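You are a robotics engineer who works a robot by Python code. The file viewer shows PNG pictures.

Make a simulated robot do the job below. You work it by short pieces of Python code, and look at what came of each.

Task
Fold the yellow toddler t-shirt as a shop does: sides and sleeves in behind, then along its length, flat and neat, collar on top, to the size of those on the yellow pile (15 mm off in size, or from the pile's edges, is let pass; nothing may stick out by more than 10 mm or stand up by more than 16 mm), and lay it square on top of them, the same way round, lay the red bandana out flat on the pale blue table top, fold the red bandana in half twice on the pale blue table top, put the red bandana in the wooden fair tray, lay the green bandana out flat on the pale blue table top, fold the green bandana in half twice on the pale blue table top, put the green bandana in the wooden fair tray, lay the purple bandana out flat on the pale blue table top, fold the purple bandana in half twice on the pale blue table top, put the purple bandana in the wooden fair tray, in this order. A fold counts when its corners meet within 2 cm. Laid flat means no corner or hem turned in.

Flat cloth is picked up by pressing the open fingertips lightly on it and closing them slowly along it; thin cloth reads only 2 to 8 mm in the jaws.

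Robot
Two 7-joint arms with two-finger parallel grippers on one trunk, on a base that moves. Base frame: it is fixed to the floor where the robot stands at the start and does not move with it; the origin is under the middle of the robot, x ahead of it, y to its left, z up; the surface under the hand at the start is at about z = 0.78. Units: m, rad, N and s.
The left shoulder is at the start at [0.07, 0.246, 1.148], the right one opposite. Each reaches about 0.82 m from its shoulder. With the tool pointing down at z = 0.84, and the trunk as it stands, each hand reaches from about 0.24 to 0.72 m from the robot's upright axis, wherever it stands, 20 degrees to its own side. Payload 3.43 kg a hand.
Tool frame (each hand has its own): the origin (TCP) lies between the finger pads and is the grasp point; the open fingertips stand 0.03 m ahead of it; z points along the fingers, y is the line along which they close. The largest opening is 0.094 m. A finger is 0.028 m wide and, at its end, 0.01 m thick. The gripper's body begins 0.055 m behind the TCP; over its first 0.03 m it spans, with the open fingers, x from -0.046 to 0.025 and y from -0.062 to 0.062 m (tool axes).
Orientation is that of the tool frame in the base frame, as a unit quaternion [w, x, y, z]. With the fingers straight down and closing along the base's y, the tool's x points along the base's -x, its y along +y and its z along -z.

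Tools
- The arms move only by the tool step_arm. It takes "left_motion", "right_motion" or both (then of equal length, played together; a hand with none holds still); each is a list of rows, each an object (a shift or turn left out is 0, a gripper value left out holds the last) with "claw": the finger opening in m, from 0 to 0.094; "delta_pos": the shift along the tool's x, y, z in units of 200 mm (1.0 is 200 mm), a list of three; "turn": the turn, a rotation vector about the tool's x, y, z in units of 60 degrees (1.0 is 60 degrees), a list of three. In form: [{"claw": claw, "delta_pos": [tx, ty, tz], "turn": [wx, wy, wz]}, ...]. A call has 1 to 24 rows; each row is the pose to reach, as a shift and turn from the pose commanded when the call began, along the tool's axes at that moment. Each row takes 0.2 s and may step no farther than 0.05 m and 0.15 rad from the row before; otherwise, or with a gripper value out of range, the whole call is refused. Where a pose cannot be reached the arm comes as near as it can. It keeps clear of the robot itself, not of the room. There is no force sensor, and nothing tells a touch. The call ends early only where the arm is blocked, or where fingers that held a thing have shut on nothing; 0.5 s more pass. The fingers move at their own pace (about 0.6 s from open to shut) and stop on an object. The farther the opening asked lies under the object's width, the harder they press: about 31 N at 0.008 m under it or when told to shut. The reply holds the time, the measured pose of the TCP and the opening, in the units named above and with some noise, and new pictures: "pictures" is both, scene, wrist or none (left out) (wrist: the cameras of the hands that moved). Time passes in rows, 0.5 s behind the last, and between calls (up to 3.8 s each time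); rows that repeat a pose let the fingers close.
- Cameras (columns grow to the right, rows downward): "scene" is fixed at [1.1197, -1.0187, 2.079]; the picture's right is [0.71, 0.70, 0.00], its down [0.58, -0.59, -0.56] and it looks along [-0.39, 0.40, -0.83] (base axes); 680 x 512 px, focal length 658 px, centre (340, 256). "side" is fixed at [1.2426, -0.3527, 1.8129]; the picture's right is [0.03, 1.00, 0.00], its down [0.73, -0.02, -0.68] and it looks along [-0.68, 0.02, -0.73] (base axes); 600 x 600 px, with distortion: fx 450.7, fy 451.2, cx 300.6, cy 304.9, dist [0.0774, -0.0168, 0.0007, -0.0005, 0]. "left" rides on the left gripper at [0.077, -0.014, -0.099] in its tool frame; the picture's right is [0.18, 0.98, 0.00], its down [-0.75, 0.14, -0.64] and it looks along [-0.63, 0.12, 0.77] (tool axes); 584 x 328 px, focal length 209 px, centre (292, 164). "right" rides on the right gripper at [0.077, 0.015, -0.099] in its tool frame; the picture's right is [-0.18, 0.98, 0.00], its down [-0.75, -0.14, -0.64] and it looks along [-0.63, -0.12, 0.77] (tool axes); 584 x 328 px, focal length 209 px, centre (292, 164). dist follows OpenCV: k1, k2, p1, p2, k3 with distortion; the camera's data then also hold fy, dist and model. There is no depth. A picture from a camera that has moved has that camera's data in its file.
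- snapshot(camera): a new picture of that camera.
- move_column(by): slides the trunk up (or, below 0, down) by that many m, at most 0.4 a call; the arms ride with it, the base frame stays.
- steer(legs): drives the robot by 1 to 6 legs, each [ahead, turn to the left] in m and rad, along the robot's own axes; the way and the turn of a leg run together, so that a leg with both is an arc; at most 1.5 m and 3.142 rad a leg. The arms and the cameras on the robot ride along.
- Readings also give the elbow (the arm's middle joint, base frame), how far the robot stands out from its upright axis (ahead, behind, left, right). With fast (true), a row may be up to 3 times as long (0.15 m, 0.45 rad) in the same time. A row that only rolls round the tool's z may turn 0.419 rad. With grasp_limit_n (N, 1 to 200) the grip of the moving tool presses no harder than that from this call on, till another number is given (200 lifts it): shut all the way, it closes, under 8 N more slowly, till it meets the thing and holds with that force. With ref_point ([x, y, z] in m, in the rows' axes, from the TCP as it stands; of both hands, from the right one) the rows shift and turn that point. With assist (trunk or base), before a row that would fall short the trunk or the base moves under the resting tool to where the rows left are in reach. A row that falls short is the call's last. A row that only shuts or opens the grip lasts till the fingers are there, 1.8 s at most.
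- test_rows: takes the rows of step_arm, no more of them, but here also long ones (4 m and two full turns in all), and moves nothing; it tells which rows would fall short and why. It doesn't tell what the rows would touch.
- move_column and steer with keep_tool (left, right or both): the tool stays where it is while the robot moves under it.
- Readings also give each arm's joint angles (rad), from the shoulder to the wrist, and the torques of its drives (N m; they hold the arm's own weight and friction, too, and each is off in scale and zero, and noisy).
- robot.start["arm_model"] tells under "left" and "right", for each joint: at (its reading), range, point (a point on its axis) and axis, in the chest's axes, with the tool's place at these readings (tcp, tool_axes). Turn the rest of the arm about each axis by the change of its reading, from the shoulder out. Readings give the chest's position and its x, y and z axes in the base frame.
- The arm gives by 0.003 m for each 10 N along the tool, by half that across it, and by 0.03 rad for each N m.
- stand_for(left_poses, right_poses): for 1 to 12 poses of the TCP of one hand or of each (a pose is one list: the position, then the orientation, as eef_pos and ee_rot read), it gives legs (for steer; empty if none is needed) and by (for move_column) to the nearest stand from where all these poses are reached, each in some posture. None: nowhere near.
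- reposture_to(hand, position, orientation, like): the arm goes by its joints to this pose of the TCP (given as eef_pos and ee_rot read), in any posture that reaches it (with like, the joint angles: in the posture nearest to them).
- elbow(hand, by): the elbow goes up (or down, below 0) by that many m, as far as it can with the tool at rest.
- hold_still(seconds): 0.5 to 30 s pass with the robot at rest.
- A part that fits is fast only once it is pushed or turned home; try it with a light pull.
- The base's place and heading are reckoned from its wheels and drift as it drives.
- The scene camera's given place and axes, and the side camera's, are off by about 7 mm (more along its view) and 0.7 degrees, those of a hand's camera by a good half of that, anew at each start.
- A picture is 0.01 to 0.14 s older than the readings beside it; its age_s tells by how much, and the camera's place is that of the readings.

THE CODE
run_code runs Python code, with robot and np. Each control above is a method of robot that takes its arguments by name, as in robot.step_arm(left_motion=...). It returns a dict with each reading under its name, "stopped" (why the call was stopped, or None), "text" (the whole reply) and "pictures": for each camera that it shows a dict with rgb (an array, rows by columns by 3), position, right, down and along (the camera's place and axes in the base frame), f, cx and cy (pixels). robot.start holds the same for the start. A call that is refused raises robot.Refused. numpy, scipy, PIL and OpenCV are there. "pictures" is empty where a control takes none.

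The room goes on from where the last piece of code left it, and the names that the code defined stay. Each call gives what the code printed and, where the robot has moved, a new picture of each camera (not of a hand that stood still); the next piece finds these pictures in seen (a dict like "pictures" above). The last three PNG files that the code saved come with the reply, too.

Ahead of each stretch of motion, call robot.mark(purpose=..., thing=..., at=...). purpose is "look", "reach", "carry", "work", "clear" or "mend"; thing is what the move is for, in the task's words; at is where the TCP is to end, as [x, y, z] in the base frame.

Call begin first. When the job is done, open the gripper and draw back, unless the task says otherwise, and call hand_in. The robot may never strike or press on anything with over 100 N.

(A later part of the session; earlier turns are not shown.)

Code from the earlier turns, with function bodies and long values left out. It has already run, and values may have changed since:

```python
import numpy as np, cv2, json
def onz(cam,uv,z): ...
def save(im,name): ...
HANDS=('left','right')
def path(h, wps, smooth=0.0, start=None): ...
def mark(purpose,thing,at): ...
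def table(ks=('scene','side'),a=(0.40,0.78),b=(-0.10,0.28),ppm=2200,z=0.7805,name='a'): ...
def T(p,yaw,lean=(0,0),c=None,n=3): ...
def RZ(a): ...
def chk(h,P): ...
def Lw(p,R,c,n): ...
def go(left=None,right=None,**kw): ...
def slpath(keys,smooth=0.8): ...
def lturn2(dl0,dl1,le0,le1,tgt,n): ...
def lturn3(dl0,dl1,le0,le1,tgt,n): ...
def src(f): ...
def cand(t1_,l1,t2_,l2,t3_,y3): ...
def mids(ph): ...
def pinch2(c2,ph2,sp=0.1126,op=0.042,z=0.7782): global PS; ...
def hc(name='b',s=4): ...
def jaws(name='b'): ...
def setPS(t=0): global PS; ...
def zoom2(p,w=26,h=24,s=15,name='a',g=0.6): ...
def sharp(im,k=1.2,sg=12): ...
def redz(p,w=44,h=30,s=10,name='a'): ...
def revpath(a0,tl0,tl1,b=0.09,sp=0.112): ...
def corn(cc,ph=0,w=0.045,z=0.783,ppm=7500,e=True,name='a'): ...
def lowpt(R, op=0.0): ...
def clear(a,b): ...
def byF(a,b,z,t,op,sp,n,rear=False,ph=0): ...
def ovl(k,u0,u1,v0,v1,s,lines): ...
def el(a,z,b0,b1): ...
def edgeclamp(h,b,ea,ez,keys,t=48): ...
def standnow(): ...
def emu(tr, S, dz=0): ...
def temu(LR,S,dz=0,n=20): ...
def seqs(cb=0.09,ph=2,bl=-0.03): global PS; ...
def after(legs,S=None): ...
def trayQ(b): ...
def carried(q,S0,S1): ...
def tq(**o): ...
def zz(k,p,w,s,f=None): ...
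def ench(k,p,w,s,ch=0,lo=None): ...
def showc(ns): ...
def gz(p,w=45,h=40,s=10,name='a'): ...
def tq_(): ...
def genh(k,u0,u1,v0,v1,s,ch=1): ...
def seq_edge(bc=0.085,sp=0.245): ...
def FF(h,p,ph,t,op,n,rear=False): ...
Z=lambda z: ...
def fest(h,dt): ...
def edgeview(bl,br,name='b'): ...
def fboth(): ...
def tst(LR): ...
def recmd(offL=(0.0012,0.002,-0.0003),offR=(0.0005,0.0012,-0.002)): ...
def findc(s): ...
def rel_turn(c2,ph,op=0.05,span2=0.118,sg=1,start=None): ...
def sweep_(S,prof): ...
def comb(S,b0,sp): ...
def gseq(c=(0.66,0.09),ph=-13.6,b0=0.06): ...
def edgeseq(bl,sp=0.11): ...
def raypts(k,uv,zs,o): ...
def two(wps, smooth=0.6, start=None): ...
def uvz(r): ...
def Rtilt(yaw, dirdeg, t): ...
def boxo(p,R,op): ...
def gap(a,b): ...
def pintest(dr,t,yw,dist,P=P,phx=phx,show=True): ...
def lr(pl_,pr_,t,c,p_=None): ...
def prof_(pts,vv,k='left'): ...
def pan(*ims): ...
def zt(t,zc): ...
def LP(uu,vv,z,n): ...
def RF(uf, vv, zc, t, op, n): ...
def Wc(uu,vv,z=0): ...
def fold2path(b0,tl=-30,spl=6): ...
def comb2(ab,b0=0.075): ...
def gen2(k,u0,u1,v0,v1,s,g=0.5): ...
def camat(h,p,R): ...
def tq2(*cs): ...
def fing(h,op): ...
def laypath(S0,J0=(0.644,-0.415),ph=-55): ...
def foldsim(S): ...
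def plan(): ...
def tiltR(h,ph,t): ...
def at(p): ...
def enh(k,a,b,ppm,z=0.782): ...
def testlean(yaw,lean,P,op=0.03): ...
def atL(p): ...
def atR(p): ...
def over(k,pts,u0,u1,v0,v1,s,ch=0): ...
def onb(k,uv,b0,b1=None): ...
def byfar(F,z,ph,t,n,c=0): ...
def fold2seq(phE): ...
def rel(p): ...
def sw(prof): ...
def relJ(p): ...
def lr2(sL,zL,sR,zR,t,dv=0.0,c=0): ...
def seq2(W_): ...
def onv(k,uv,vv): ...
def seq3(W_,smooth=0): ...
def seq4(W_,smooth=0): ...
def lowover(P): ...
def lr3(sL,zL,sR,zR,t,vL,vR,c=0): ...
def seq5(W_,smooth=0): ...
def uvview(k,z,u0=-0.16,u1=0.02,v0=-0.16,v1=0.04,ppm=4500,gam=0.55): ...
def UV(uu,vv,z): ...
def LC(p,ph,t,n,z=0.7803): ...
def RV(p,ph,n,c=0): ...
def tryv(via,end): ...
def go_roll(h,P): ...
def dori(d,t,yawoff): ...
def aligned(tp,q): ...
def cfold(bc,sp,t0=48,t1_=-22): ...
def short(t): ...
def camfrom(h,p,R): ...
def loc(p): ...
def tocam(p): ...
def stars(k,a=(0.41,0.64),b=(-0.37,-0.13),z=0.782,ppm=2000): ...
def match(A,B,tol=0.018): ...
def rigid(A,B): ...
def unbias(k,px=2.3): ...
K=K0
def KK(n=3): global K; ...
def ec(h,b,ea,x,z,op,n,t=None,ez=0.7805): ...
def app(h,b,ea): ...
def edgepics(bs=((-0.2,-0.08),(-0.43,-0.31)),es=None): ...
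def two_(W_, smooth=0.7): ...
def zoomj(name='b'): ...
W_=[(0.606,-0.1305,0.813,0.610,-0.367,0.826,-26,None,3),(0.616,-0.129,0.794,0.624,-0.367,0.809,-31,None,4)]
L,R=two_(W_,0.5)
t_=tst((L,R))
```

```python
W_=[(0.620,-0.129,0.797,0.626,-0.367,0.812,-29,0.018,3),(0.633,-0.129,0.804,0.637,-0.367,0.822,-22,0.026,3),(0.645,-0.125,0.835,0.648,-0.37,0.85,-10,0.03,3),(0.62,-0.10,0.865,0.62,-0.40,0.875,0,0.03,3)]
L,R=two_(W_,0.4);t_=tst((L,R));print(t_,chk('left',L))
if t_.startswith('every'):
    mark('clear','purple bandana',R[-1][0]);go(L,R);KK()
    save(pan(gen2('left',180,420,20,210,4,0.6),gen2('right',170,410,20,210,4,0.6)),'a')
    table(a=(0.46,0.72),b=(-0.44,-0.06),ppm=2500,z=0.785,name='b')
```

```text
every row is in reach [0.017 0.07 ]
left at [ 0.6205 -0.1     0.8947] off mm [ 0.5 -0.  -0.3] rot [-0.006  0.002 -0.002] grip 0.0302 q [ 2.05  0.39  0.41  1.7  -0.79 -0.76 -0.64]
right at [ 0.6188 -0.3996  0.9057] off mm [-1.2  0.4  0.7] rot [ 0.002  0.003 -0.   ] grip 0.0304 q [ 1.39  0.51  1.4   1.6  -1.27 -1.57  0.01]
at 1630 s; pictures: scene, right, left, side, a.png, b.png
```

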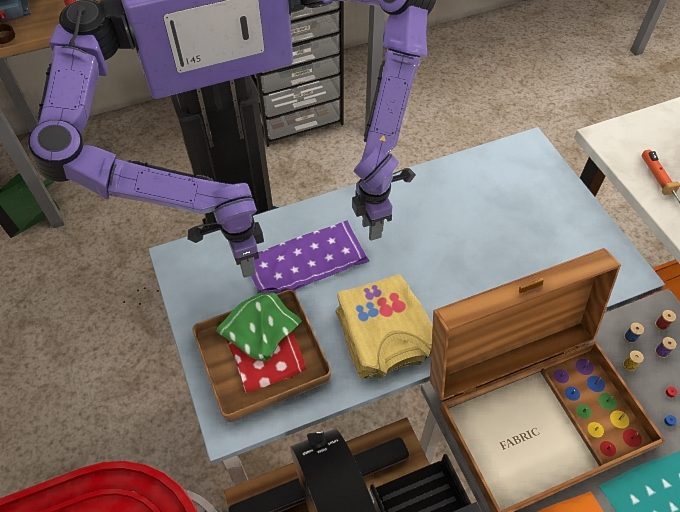

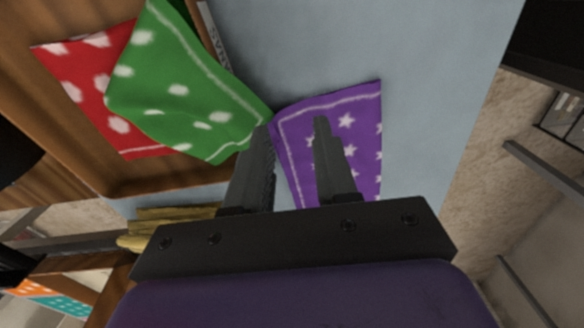

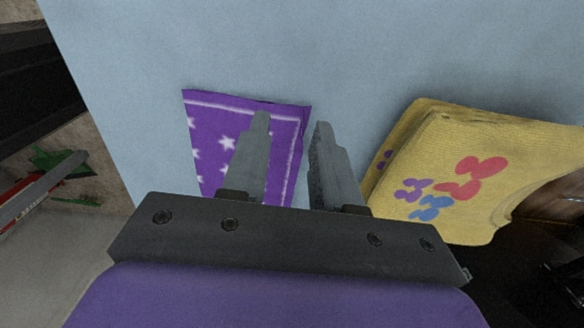

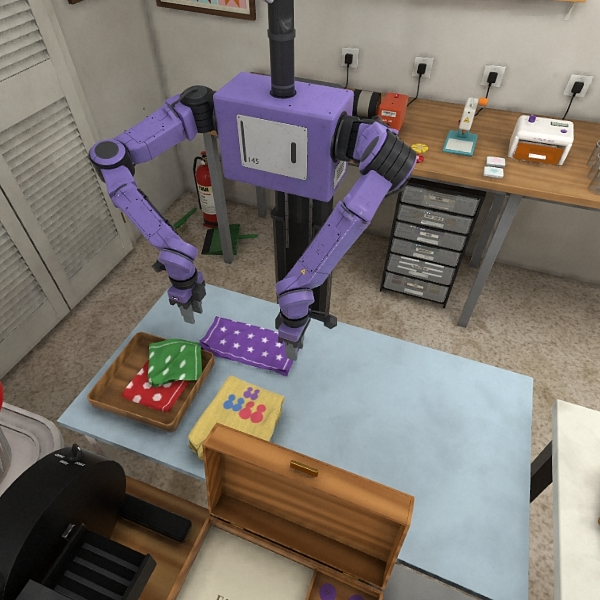

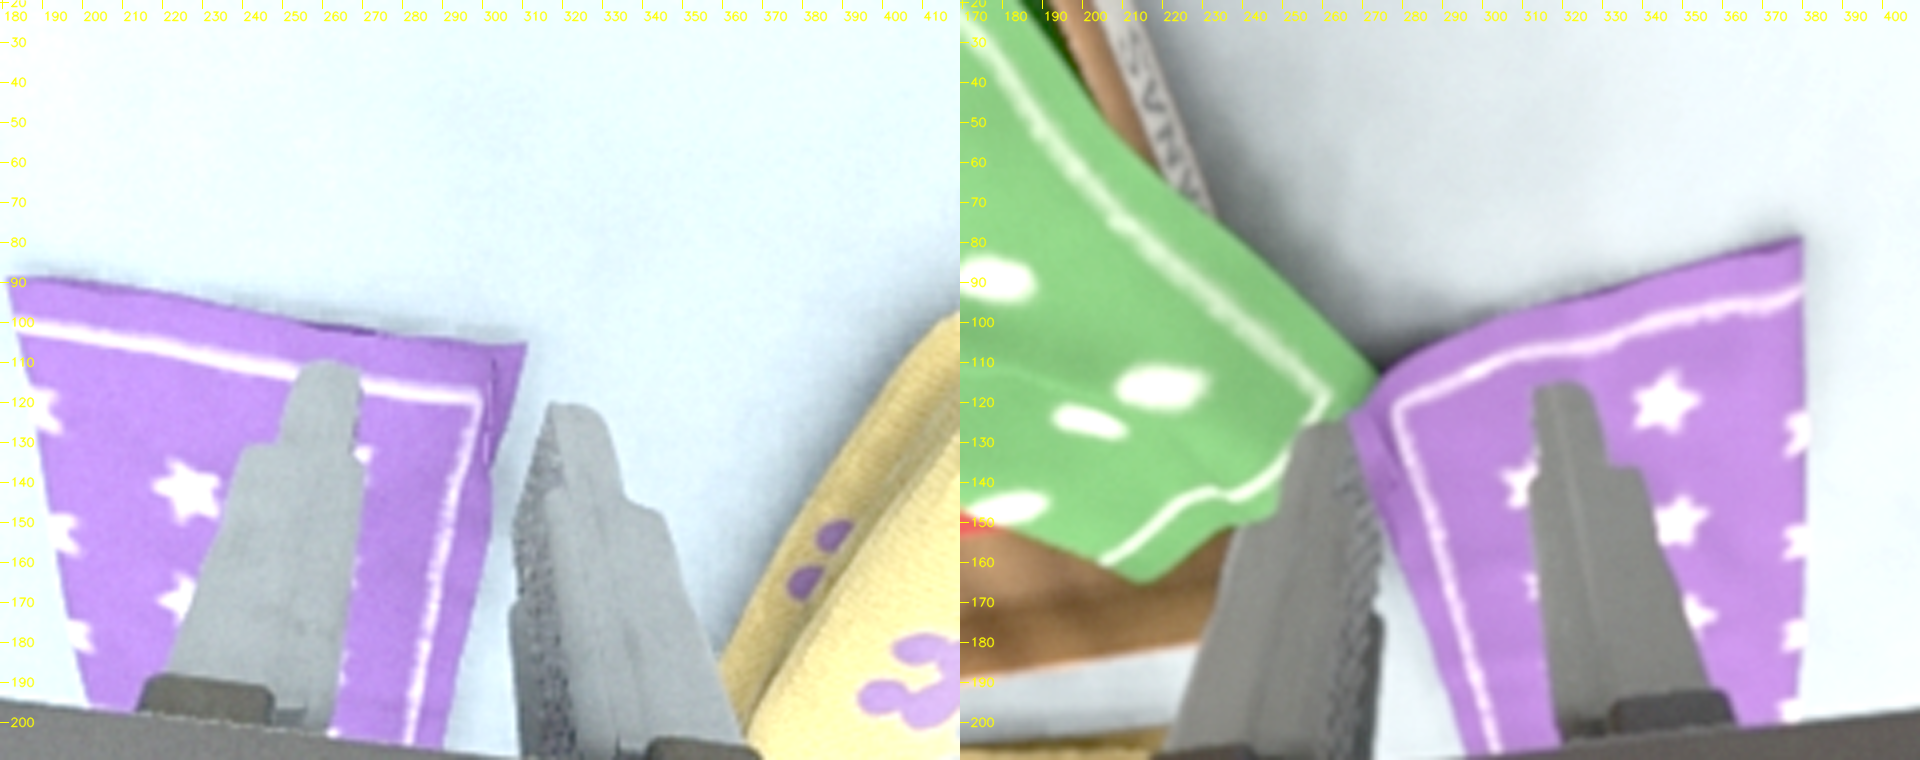

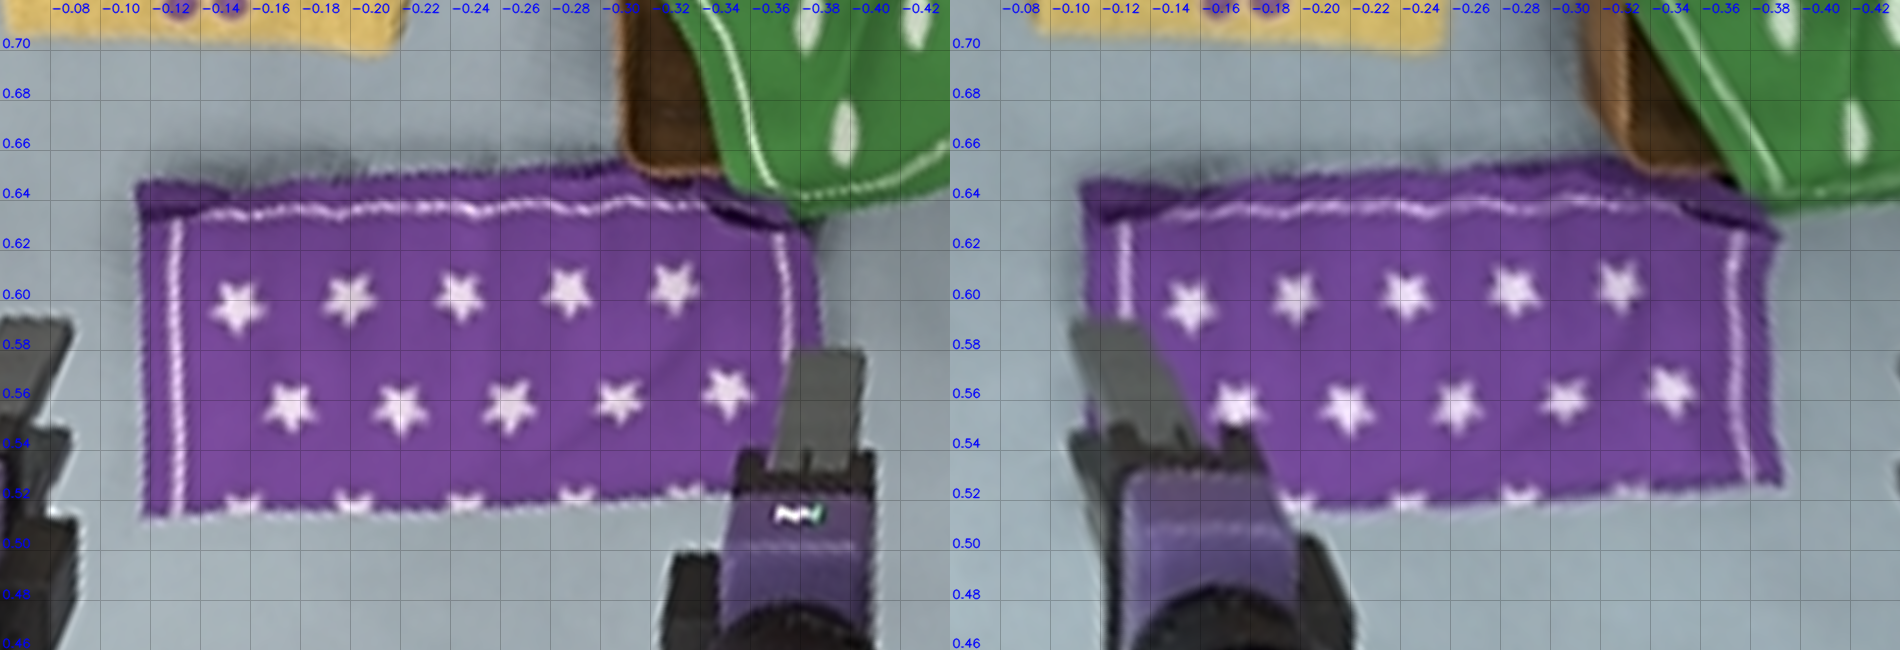

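```python
KK(6)
save(pan(genh('left',280,325,95,155,16,0),genh('right',255,300,100,160,16,0)),'a')
save(pan(genh('scene',345,375,245,275,20,0),genh('side',268,298,355,385,20,0)),'b')
save(pan(genh('scene',250,285,275,305,20,0),genh('side',195,225,328,358,20,0)),'c')
```

```text
at 1630 s; pictures: a.png, b.png, c.png
```

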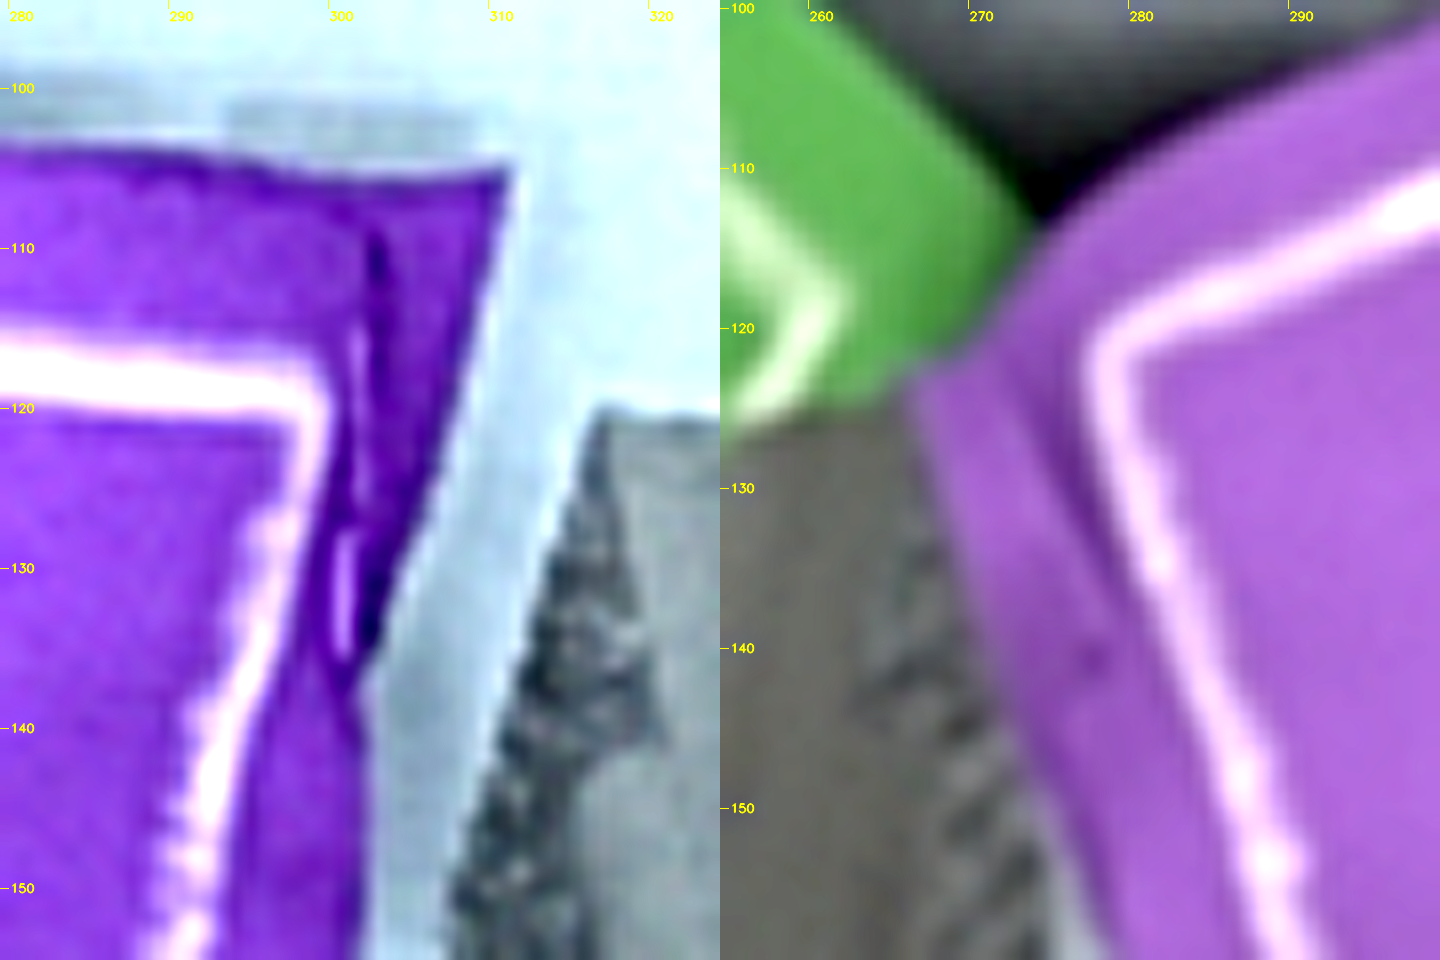

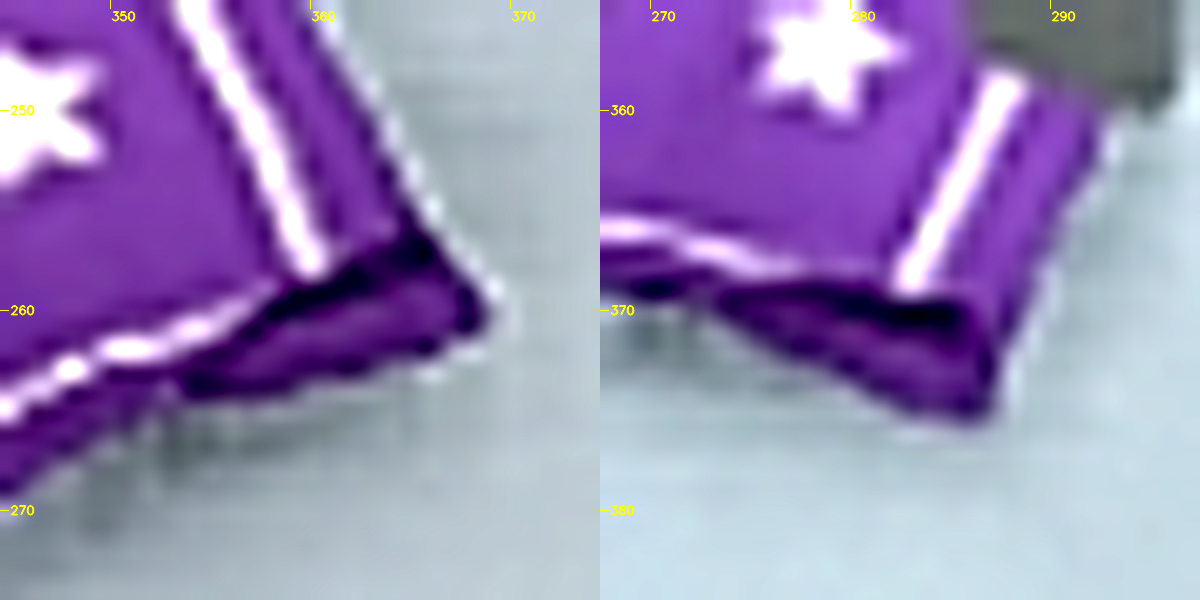

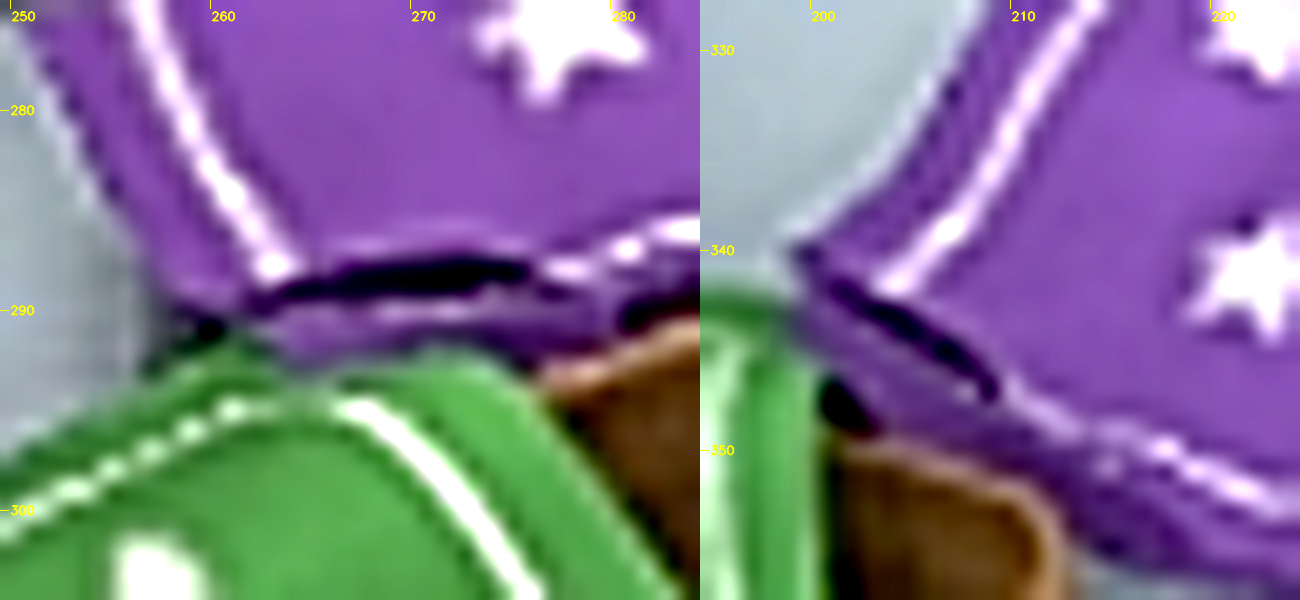

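```python
print('Pb',tq(left=(311.3,104.8),scene=(369,260.5),side=(287,375.5)))
print('Pc tip',tq(left=(302.5,108),scene=(365.3,255.7),side=(287,369.7)))
print('hem L mid',tq(left=(301.5,122),scene=(361,257.8),side=(282.5,368.8)))
print('wl corner L',onz(K['left'],np.array((299,120.)),0.786),tq(left=(280,117.5),side=(287.5,358.5)))
print('Pd tip',tq(right=(271.5,120.5),scene=(258,289.5),side=(199.5,340)))
print('hem R mid',tq(right=(277,134),scene=(269,287.5),side=(205.5,343)))
print('wl corner R',tq(right=(279,121.5),scene=(263.7,288.3),side=(203.7,342)))
print('J tip',tq(right=(266,123),scene=(264,292.7),side=(199.3,343.5)))
print('ramp',tq(right=(299,110.5),side=(209.3,335)),tq(right=(346,121),side=(222.7,329),scene=(279,262.7)))
```

```text
Pb (array([ 0.643 , -0.113 ,  0.7814]), [2.3, 1.3, 1.1])
Pc tip (array([ 0.6323, -0.117 ,  0.7894]), [4.8, 2.4, 2.5])
hem L mid (array([ 0.6349, -0.13  ,  0.7915]), [3.0, 1.7, 1.5])
wl corner L [ 0.63408981 -0.12830577  0.786     ] (array([ 0.6115, -0.1217,  0.8098]), [4.4, 4.4])
Pd tip (array([ 0.6413, -0.3829,  0.8122]), [2.7, 4.7, 4.1])
hem R mid (array([ 0.6418, -0.3616,  0.8073]), [1.4, 0.8, 1.3])
wl corner R (array([ 0.6364, -0.3724,  0.8011]), [2.4, 1.8, 2.2])
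J tip (array([ 0.6501, -0.3766,  0.8074]), [1.5, 0.4, 1.6])
ramp (array([ 0.6101, -0.3746,  0.7944]), [6.9, 6.9]) (array([ 0.5671, -0.3378,  0.7853]), [13.4, 11.7, 22.2])
at 1630 s; pictures: none, as the robot has not moved
```

```python
RL_=tiltR('left',0,0);RR_=tiltR('right',0,20)
L=path('left',[Lw((0.627,-0.126,0.812),RL_,0.0,4),Lw((0.628,-0.127,0.796),RL_,0,2),Lw((0.633,-0.127,0.7915),RL_,0,2),Lw((0.6375,-0.127,0.785),RL_,0,2),Lw((0.639,-0.127,0.7795),RL_,0,2),Lw((0.639,-0.127,0.7795),RL_,0,1),Lw((0.639,-0.127,0.80),RL_,0,2),Lw((0.615,-0.135,0.83),RL_,0,3)],0)
R=path('right',[Lw((0.630,-0.371,0.832),RR_,0.0,4),Lw((0.634,-0.369,0.816),RR_,0,2),Lw((0.640,-0.369,0.810),RR_,0,2),Lw((0.645,-0.369,0.802),RR_,0,2),Lw((0.648,-0.369,0.795),RR_,0,2),Lw((0.648,-0.369,0.795),RR_,0,1),Lw((0.643,-0.369,0.82),RR_,0,2),Lw((0.605,-0.372,0.84),tiltR('right',0,10),0,3)],0)
t_=tst((L,R));print(t_,chk('left',L),chk('right',R))
if t_.startswith('every'):
    mark('work','purple bandana (flatten the corners)',L[11][0]);go(L,R);KK(5)
    save(pan(genh('left',280,380,70,170,9,0),genh('right',190,290,70,170,9,0)),'a')
    table(a=(0.46,0.72),b=(-0.44,-0.06),ppm=2500,z=0.785,name='b')
```

```text
every row is in reach [0.015 0.   ] [0.013 0.087]
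left at [ 0.6155 -0.1345  0.86  ] off mm [0.5 0.5 0. ] rot [-0.003  0.002 -0.002] grip 0.0 q [ 1.95  0.27  0.43  1.64 -0.82 -0.7  -0.57]
right at [ 0.5989 -0.3718  0.8709] off mm [-0.9  0.2  1.4] rot [ 0.001 -0.003 -0.002] grip 0.0 q [ 1.33  0.48  1.34  1.7  -1.61 -1.45  0.2 ]
at 1634 s; pictures: scene, right, left, side, a.png, b.png
```

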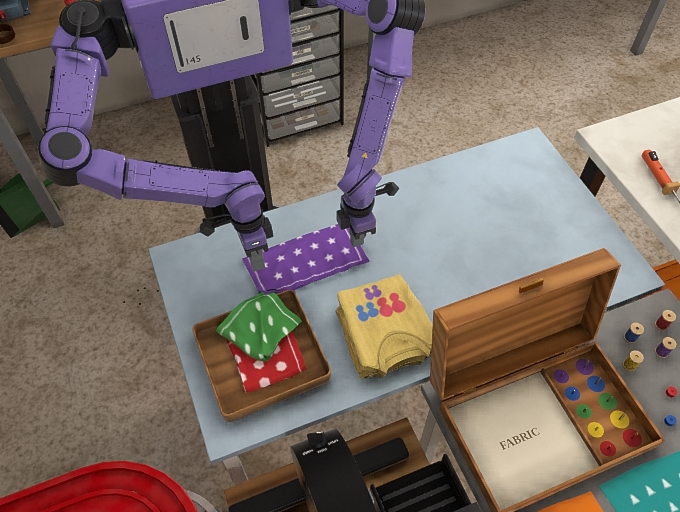

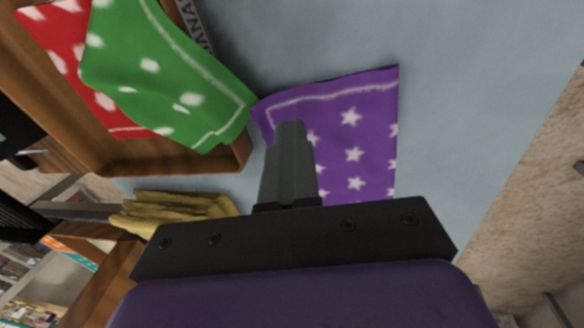

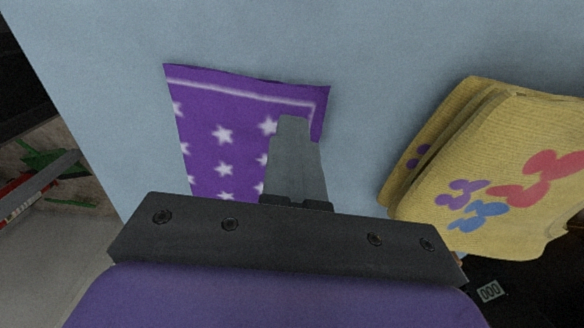

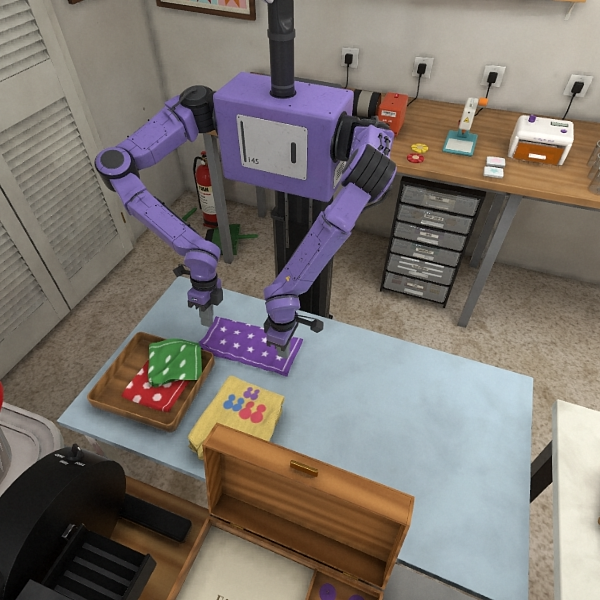

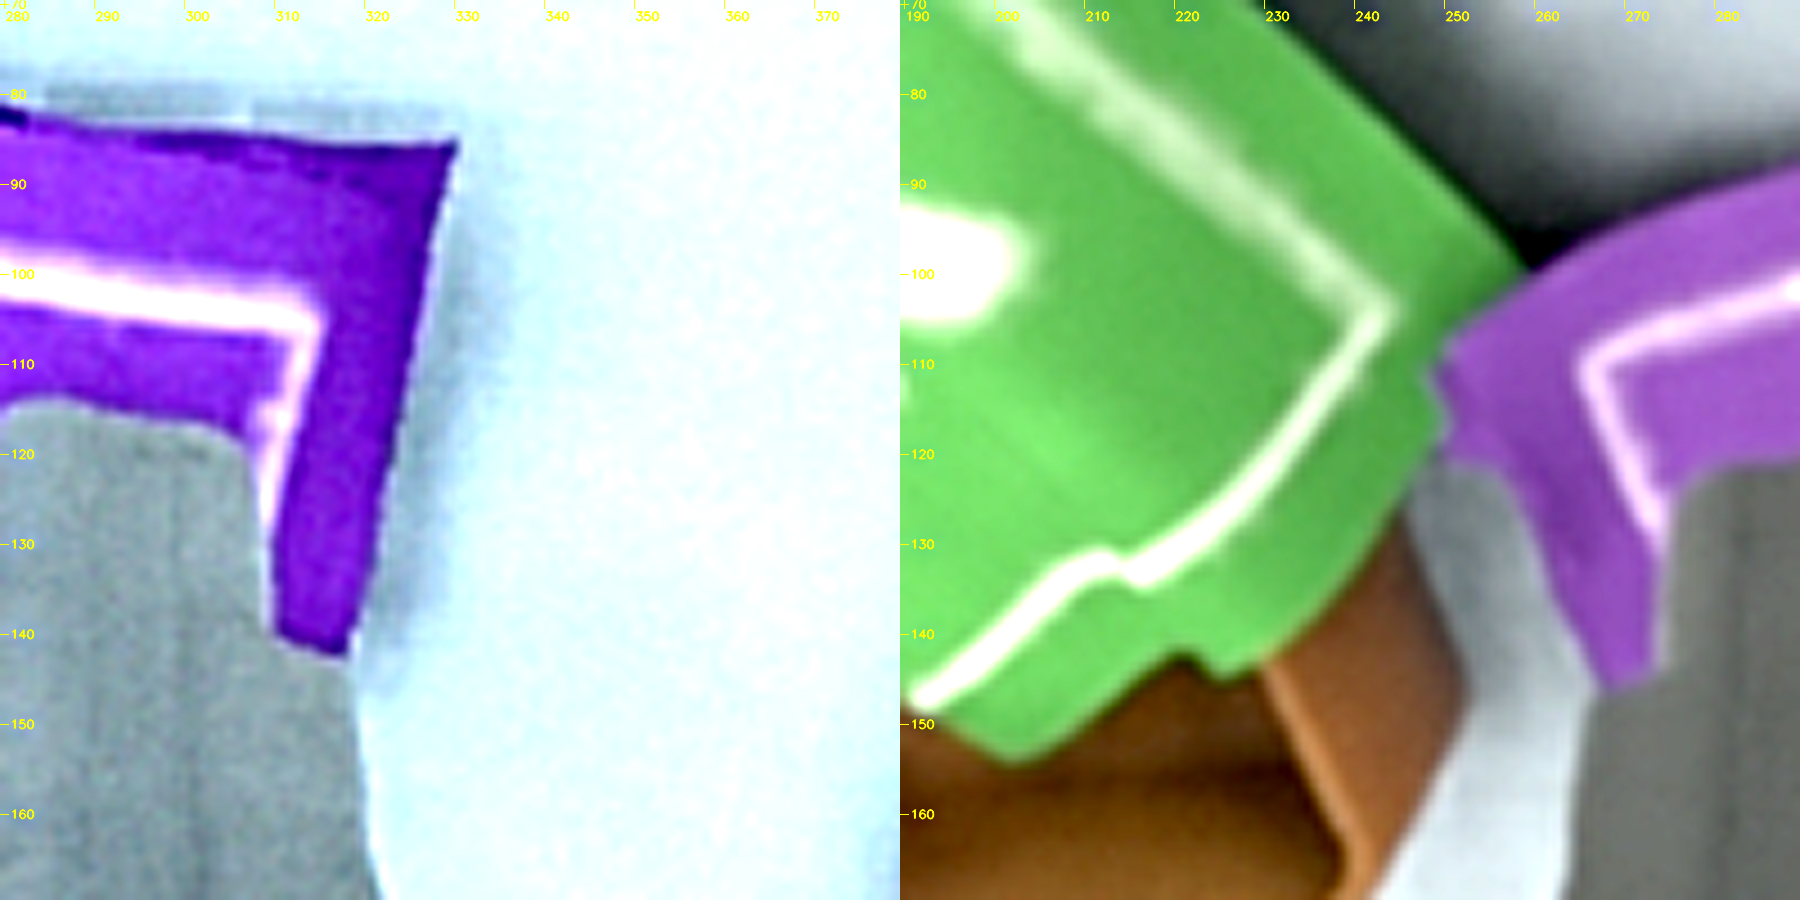

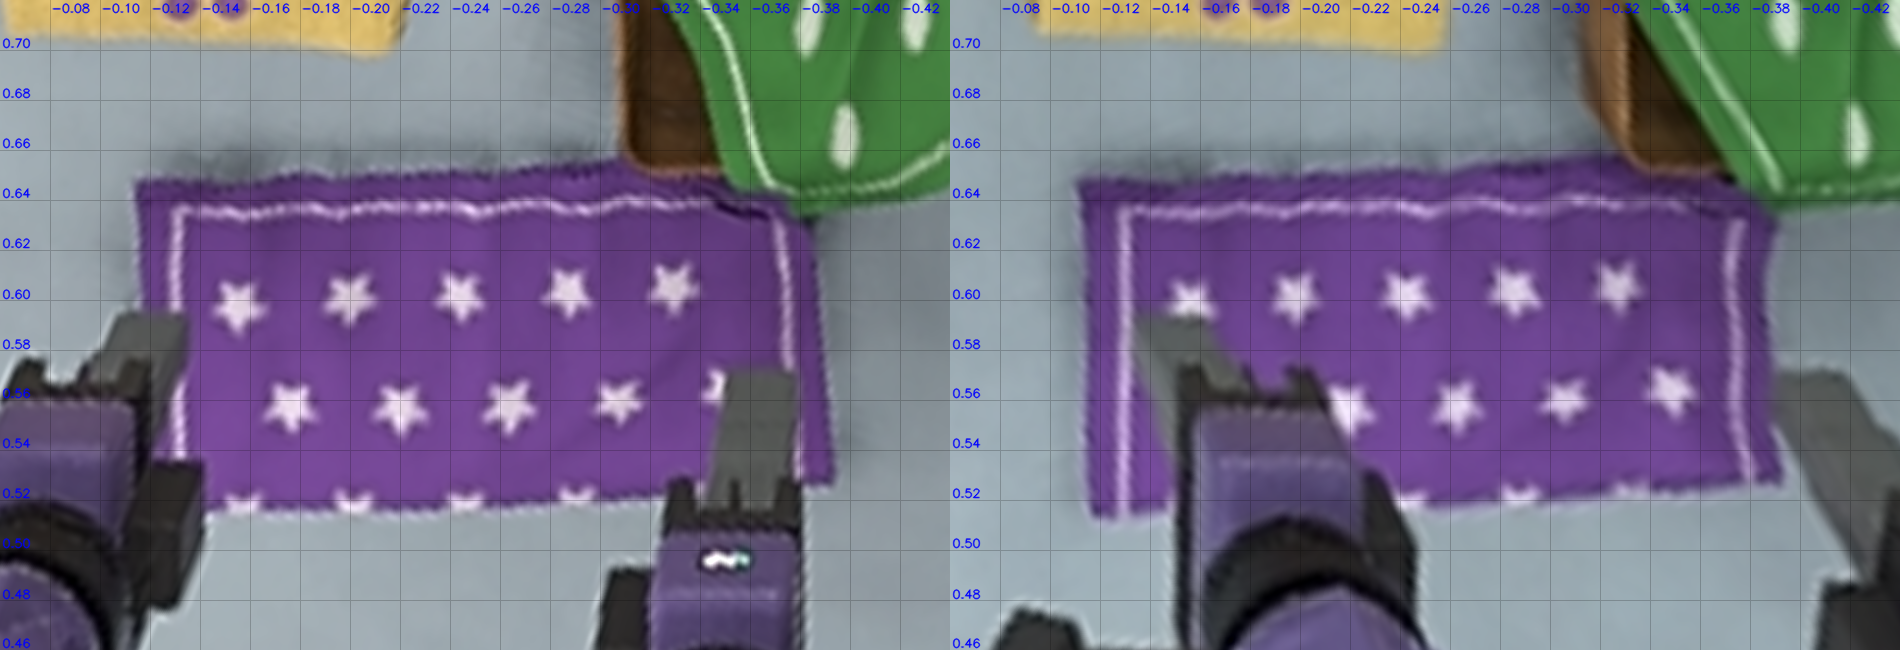

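```python
Jp=np.array([0.648,-0.378,0]);PLp=np.array([0.530,-0.19,0]);PRp=np.array([0.543,-0.367,0])
def rotseq(yL,yR,TH_=88.7,n=16,leL=(0,0),leR=(0,0),sh=(0.003,0)):
    def P(p,t): return Jp+RZ(t)@(p-Jp)+np.array([*sh,0])*t/TH_
    s=(1-np.cos(np.linspace(0,np.pi,n+1)))/2*0.5+np.linspace(0,1,n+1)*0.5
    L=[T(PLp+Z(0.80),yL,leL,0,7),T(PLp+Z(0.7795),yL,leL,0,3),T(PLp+Z(0.7795),yL,leL,0,1)]+[T(P(PLp,x*TH_)+Z(0.7795),yL+x*TH_,leL,0,1) for x in s[1:]]
    R=[T(PRp+Z(0.80),yR,leR,0,7),T(PRp+Z(0.7785),yR,leR,0,3),T(PRp+Z(0.7785),yR,leR,0,1)]+[T(P(PRp,x*TH_)+Z(0.7785),yR+x*TH_,leR,0,1) for x in s[1:]]
    return path('left',L,0),path('right',R,0)
S0=standnow();print(S0)
for yL,yR in[(-150,30),(-135,45),(-180,0)]:
    LR=rotseq(yL,yR);print(yL,yR,short(tst(LR)),min(gap(a,b) for a,b in zip(*LR)),chk('left',LR[0]),'|',short(temu(LR,(S0[0],S0[1],-10),0,n=24)))
for hd,da in[(-8,0),(-12,0),(-12,0.02),(-16,0.01)]:
    for t0 in(48,55):print(hd,da,t0,short(temu(cfold(-0.446,0.106,t0,-28),(S0[0]+da,S0[1],hd),0)))
```

```text
[ 0.11966401 -0.31531392  0.10910635  1.2374    ]
-150 30 OK 0.03 [0.027 0.15 ] | OK
-135 45 OK 0.026 [0.027 0.124] | OK
-180 0 OK 0.046 [0.027 0.224] | OK
-8 0 48 left: row 9, 10 (row 9: the arm is stretched; short by 0.012 m and 0.035 ra
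-8 0 55 left: row 9, 10 (row 9: the arm is stretched; short by 0.012 m and 0.035 ra
-12 0 48 right: row 9, 10 (row 9: the arm is stretched; short by 0.012 m and 0.035 r
-12 0 55 right: row 9, 10 (row 9: joint 4 at its end ; short by 0.013 m and 0.035 ra
-12 0.02 48 OK
-12 0.02 55 OK
-16 0.01 48 right: row 9, 10 (row 9: the arm is stretched; short by 0.017 m and 0.052 r
-16 0.01 55 right: row 9, 10 (row 9: the arm is stretched; short by 0.017 m and 0.052 r
at 1634 s; pictures: scene, side
```

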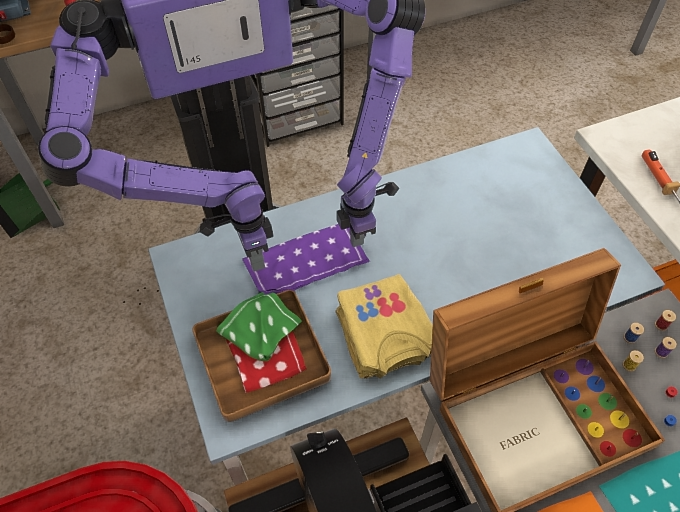

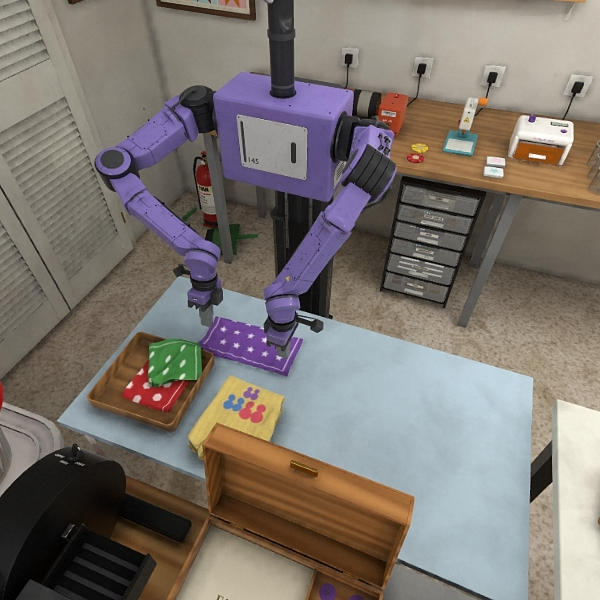

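```python
yL,yR,TH_=-170,10,88.7
def Prot(p,t): return Jp+RZ(t)@(p-Jp)+np.array([0.003,0,0])*t/TH_
def rotrows(ts): return [T(Prot(PLp,t)+Z(0.7795),yL+t,(0,0),0,1) for t in ts],[T(Prot(PRp,t)+Z(0.7785),yR+t,(0,0),0,1) for t in ts]
a_,b_=rotrows([2,6,11,17,23,29,35,41,46,49])
L=path('left',[T(PLp+Z(0.80),yL,(0,0),0,10),T(PLp+Z(0.7795),yL,(0,0),0,3),T(PLp+Z(0.7795),yL,(0,0),0,1)]+a_,0)
R=path('right',[T(PRp+Z(0.80),yR,(0,0),0,10),T(PRp+Z(0.7785),yR,(0,0),0,3),T(PRp+Z(0.7785),yR,(0,0),0,1)]+b_,0)
t_=tst((L,R));print(t_,chk('left',L),chk('right',R),min(gap(a,b) for a,b in zip(L,R)))
if t_.startswith('every'):
    mark('work','purple bandana (turn the strip for the second fold)',Prot(PLp,TH_)+Z(0.78));go(L,R);KK(3)
    table(a=(0.34,0.72),b=(-0.56,-0.14),ppm=2200,z=0.785,name='b')
    save(np.vstack([cv2.resize(gen2(k,0,584,0,220,1,0.6),None,fx=2.6,fy=2.6) for k in HANDS]),'a')
```

```text
every row is in reach [0.023 0.14 ] [0.011 0.141] 0.038
left at [ 0.4295 -0.344   0.8114] off mm [-0.9 -0.3  1.9] rot [-0.001  0.002 -0.004] grip 0.0 q [ 1.76 -0.2   0.69  1.8  -1.37 -0.74 -0.01]
right at [ 0.5721 -0.4499  0.8102] off mm [-0.4  0.1  1.7] rot [0.002 0.004 0.002] grip 0.0 q [ 1.22  0.64  1.31  1.67 -1.53 -1.36  0.49]
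at 1640 s; pictures: scene, right, left, side, b.png, a.png
```

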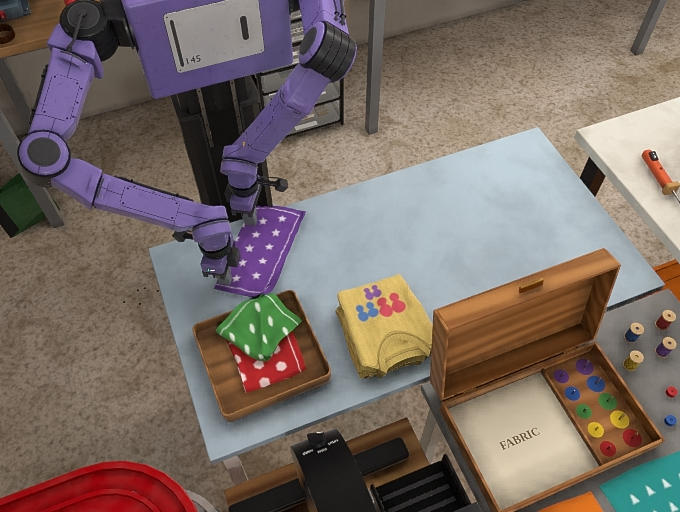

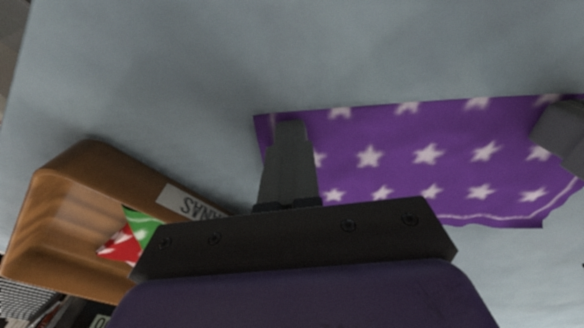

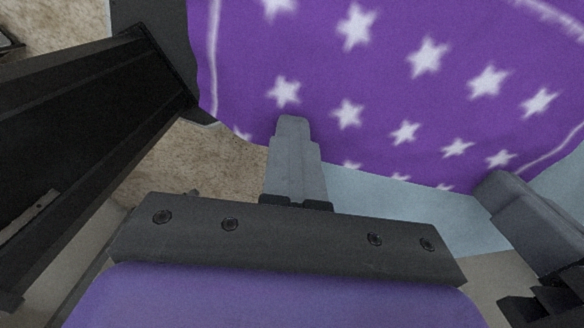

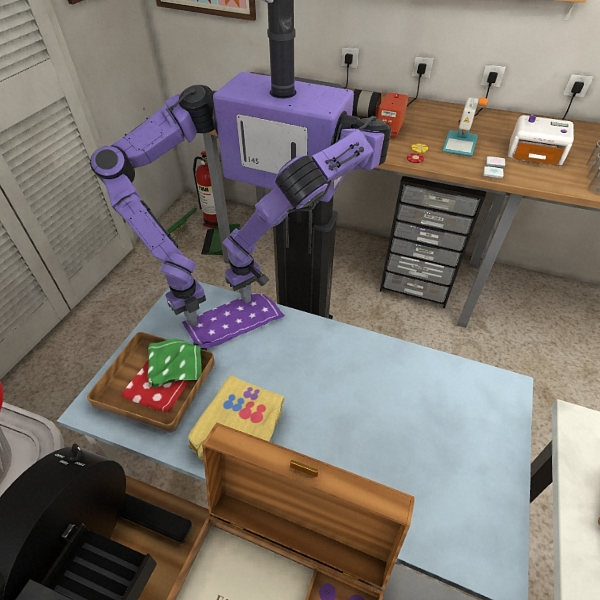

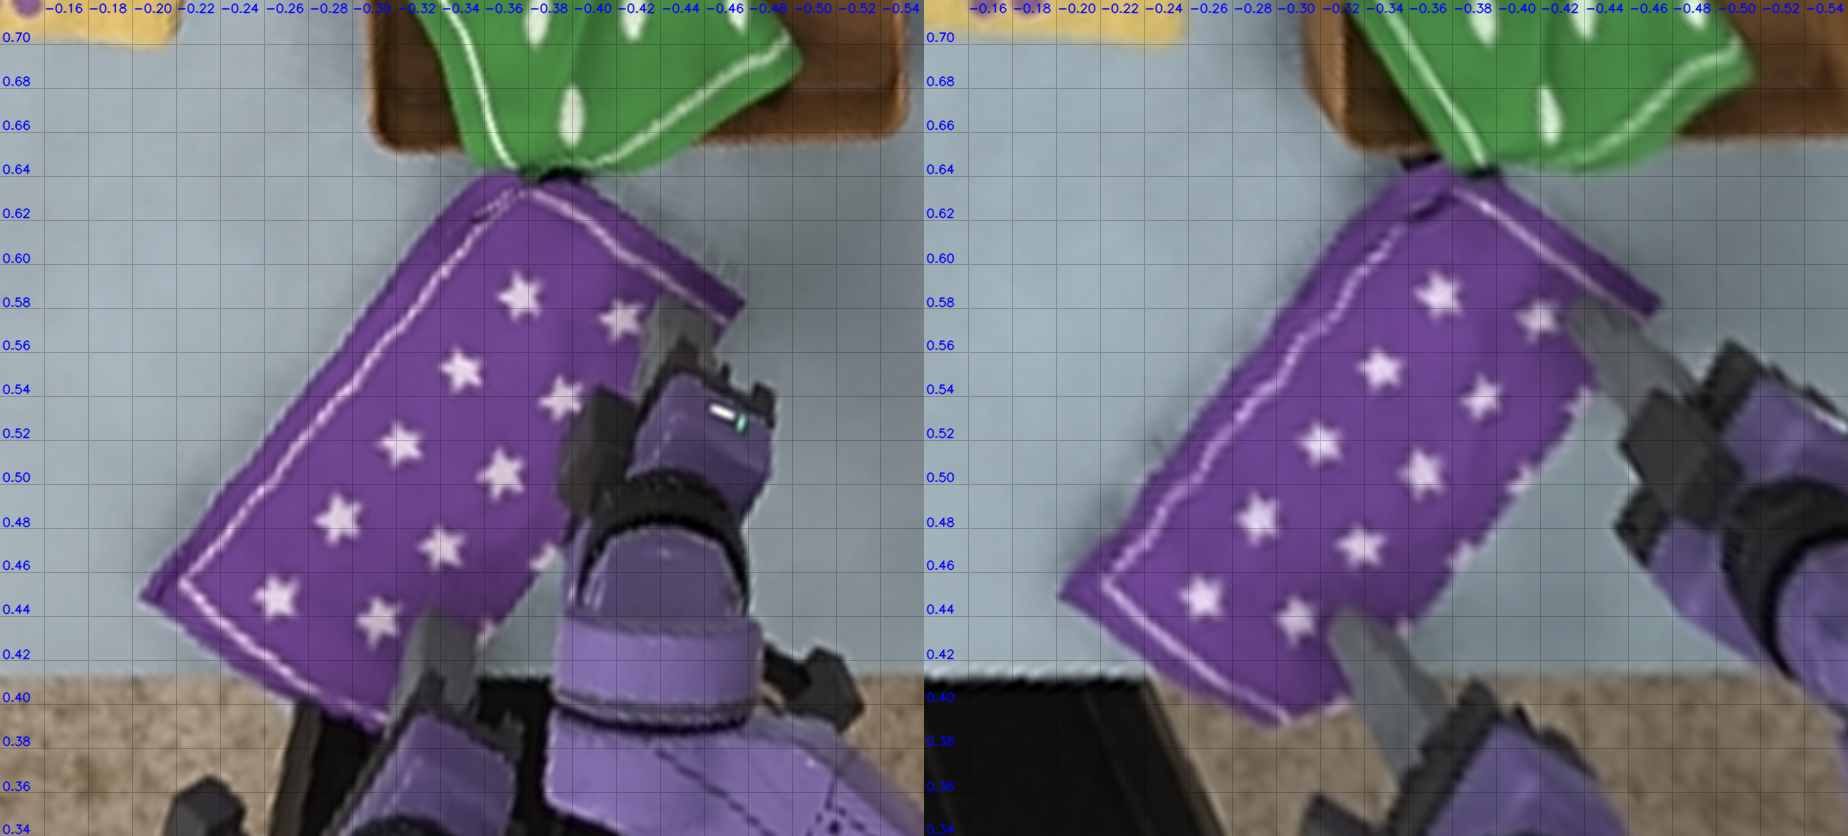

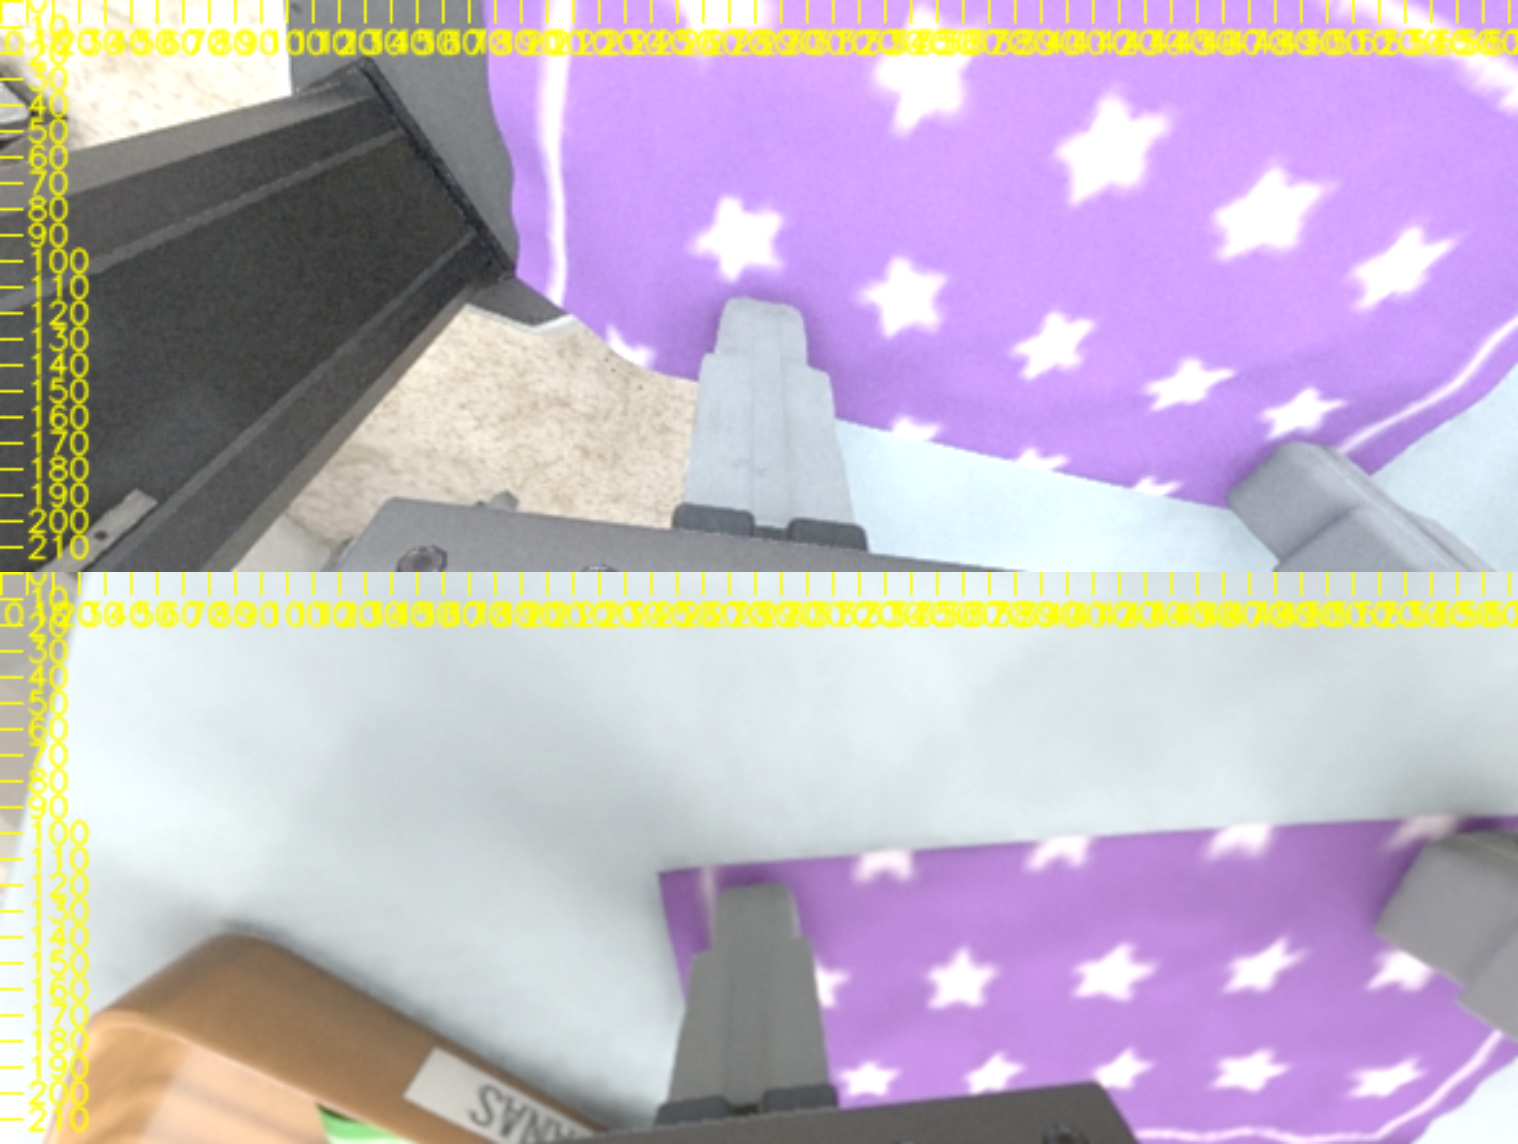

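```python
KK(6)
save(pan(gen2('scene',235,285,272,312,18,0.55),gen2('side',180,228,325,365,18,0.55)),'c')
```

```text
at 1640 s; pictures: c.png
```

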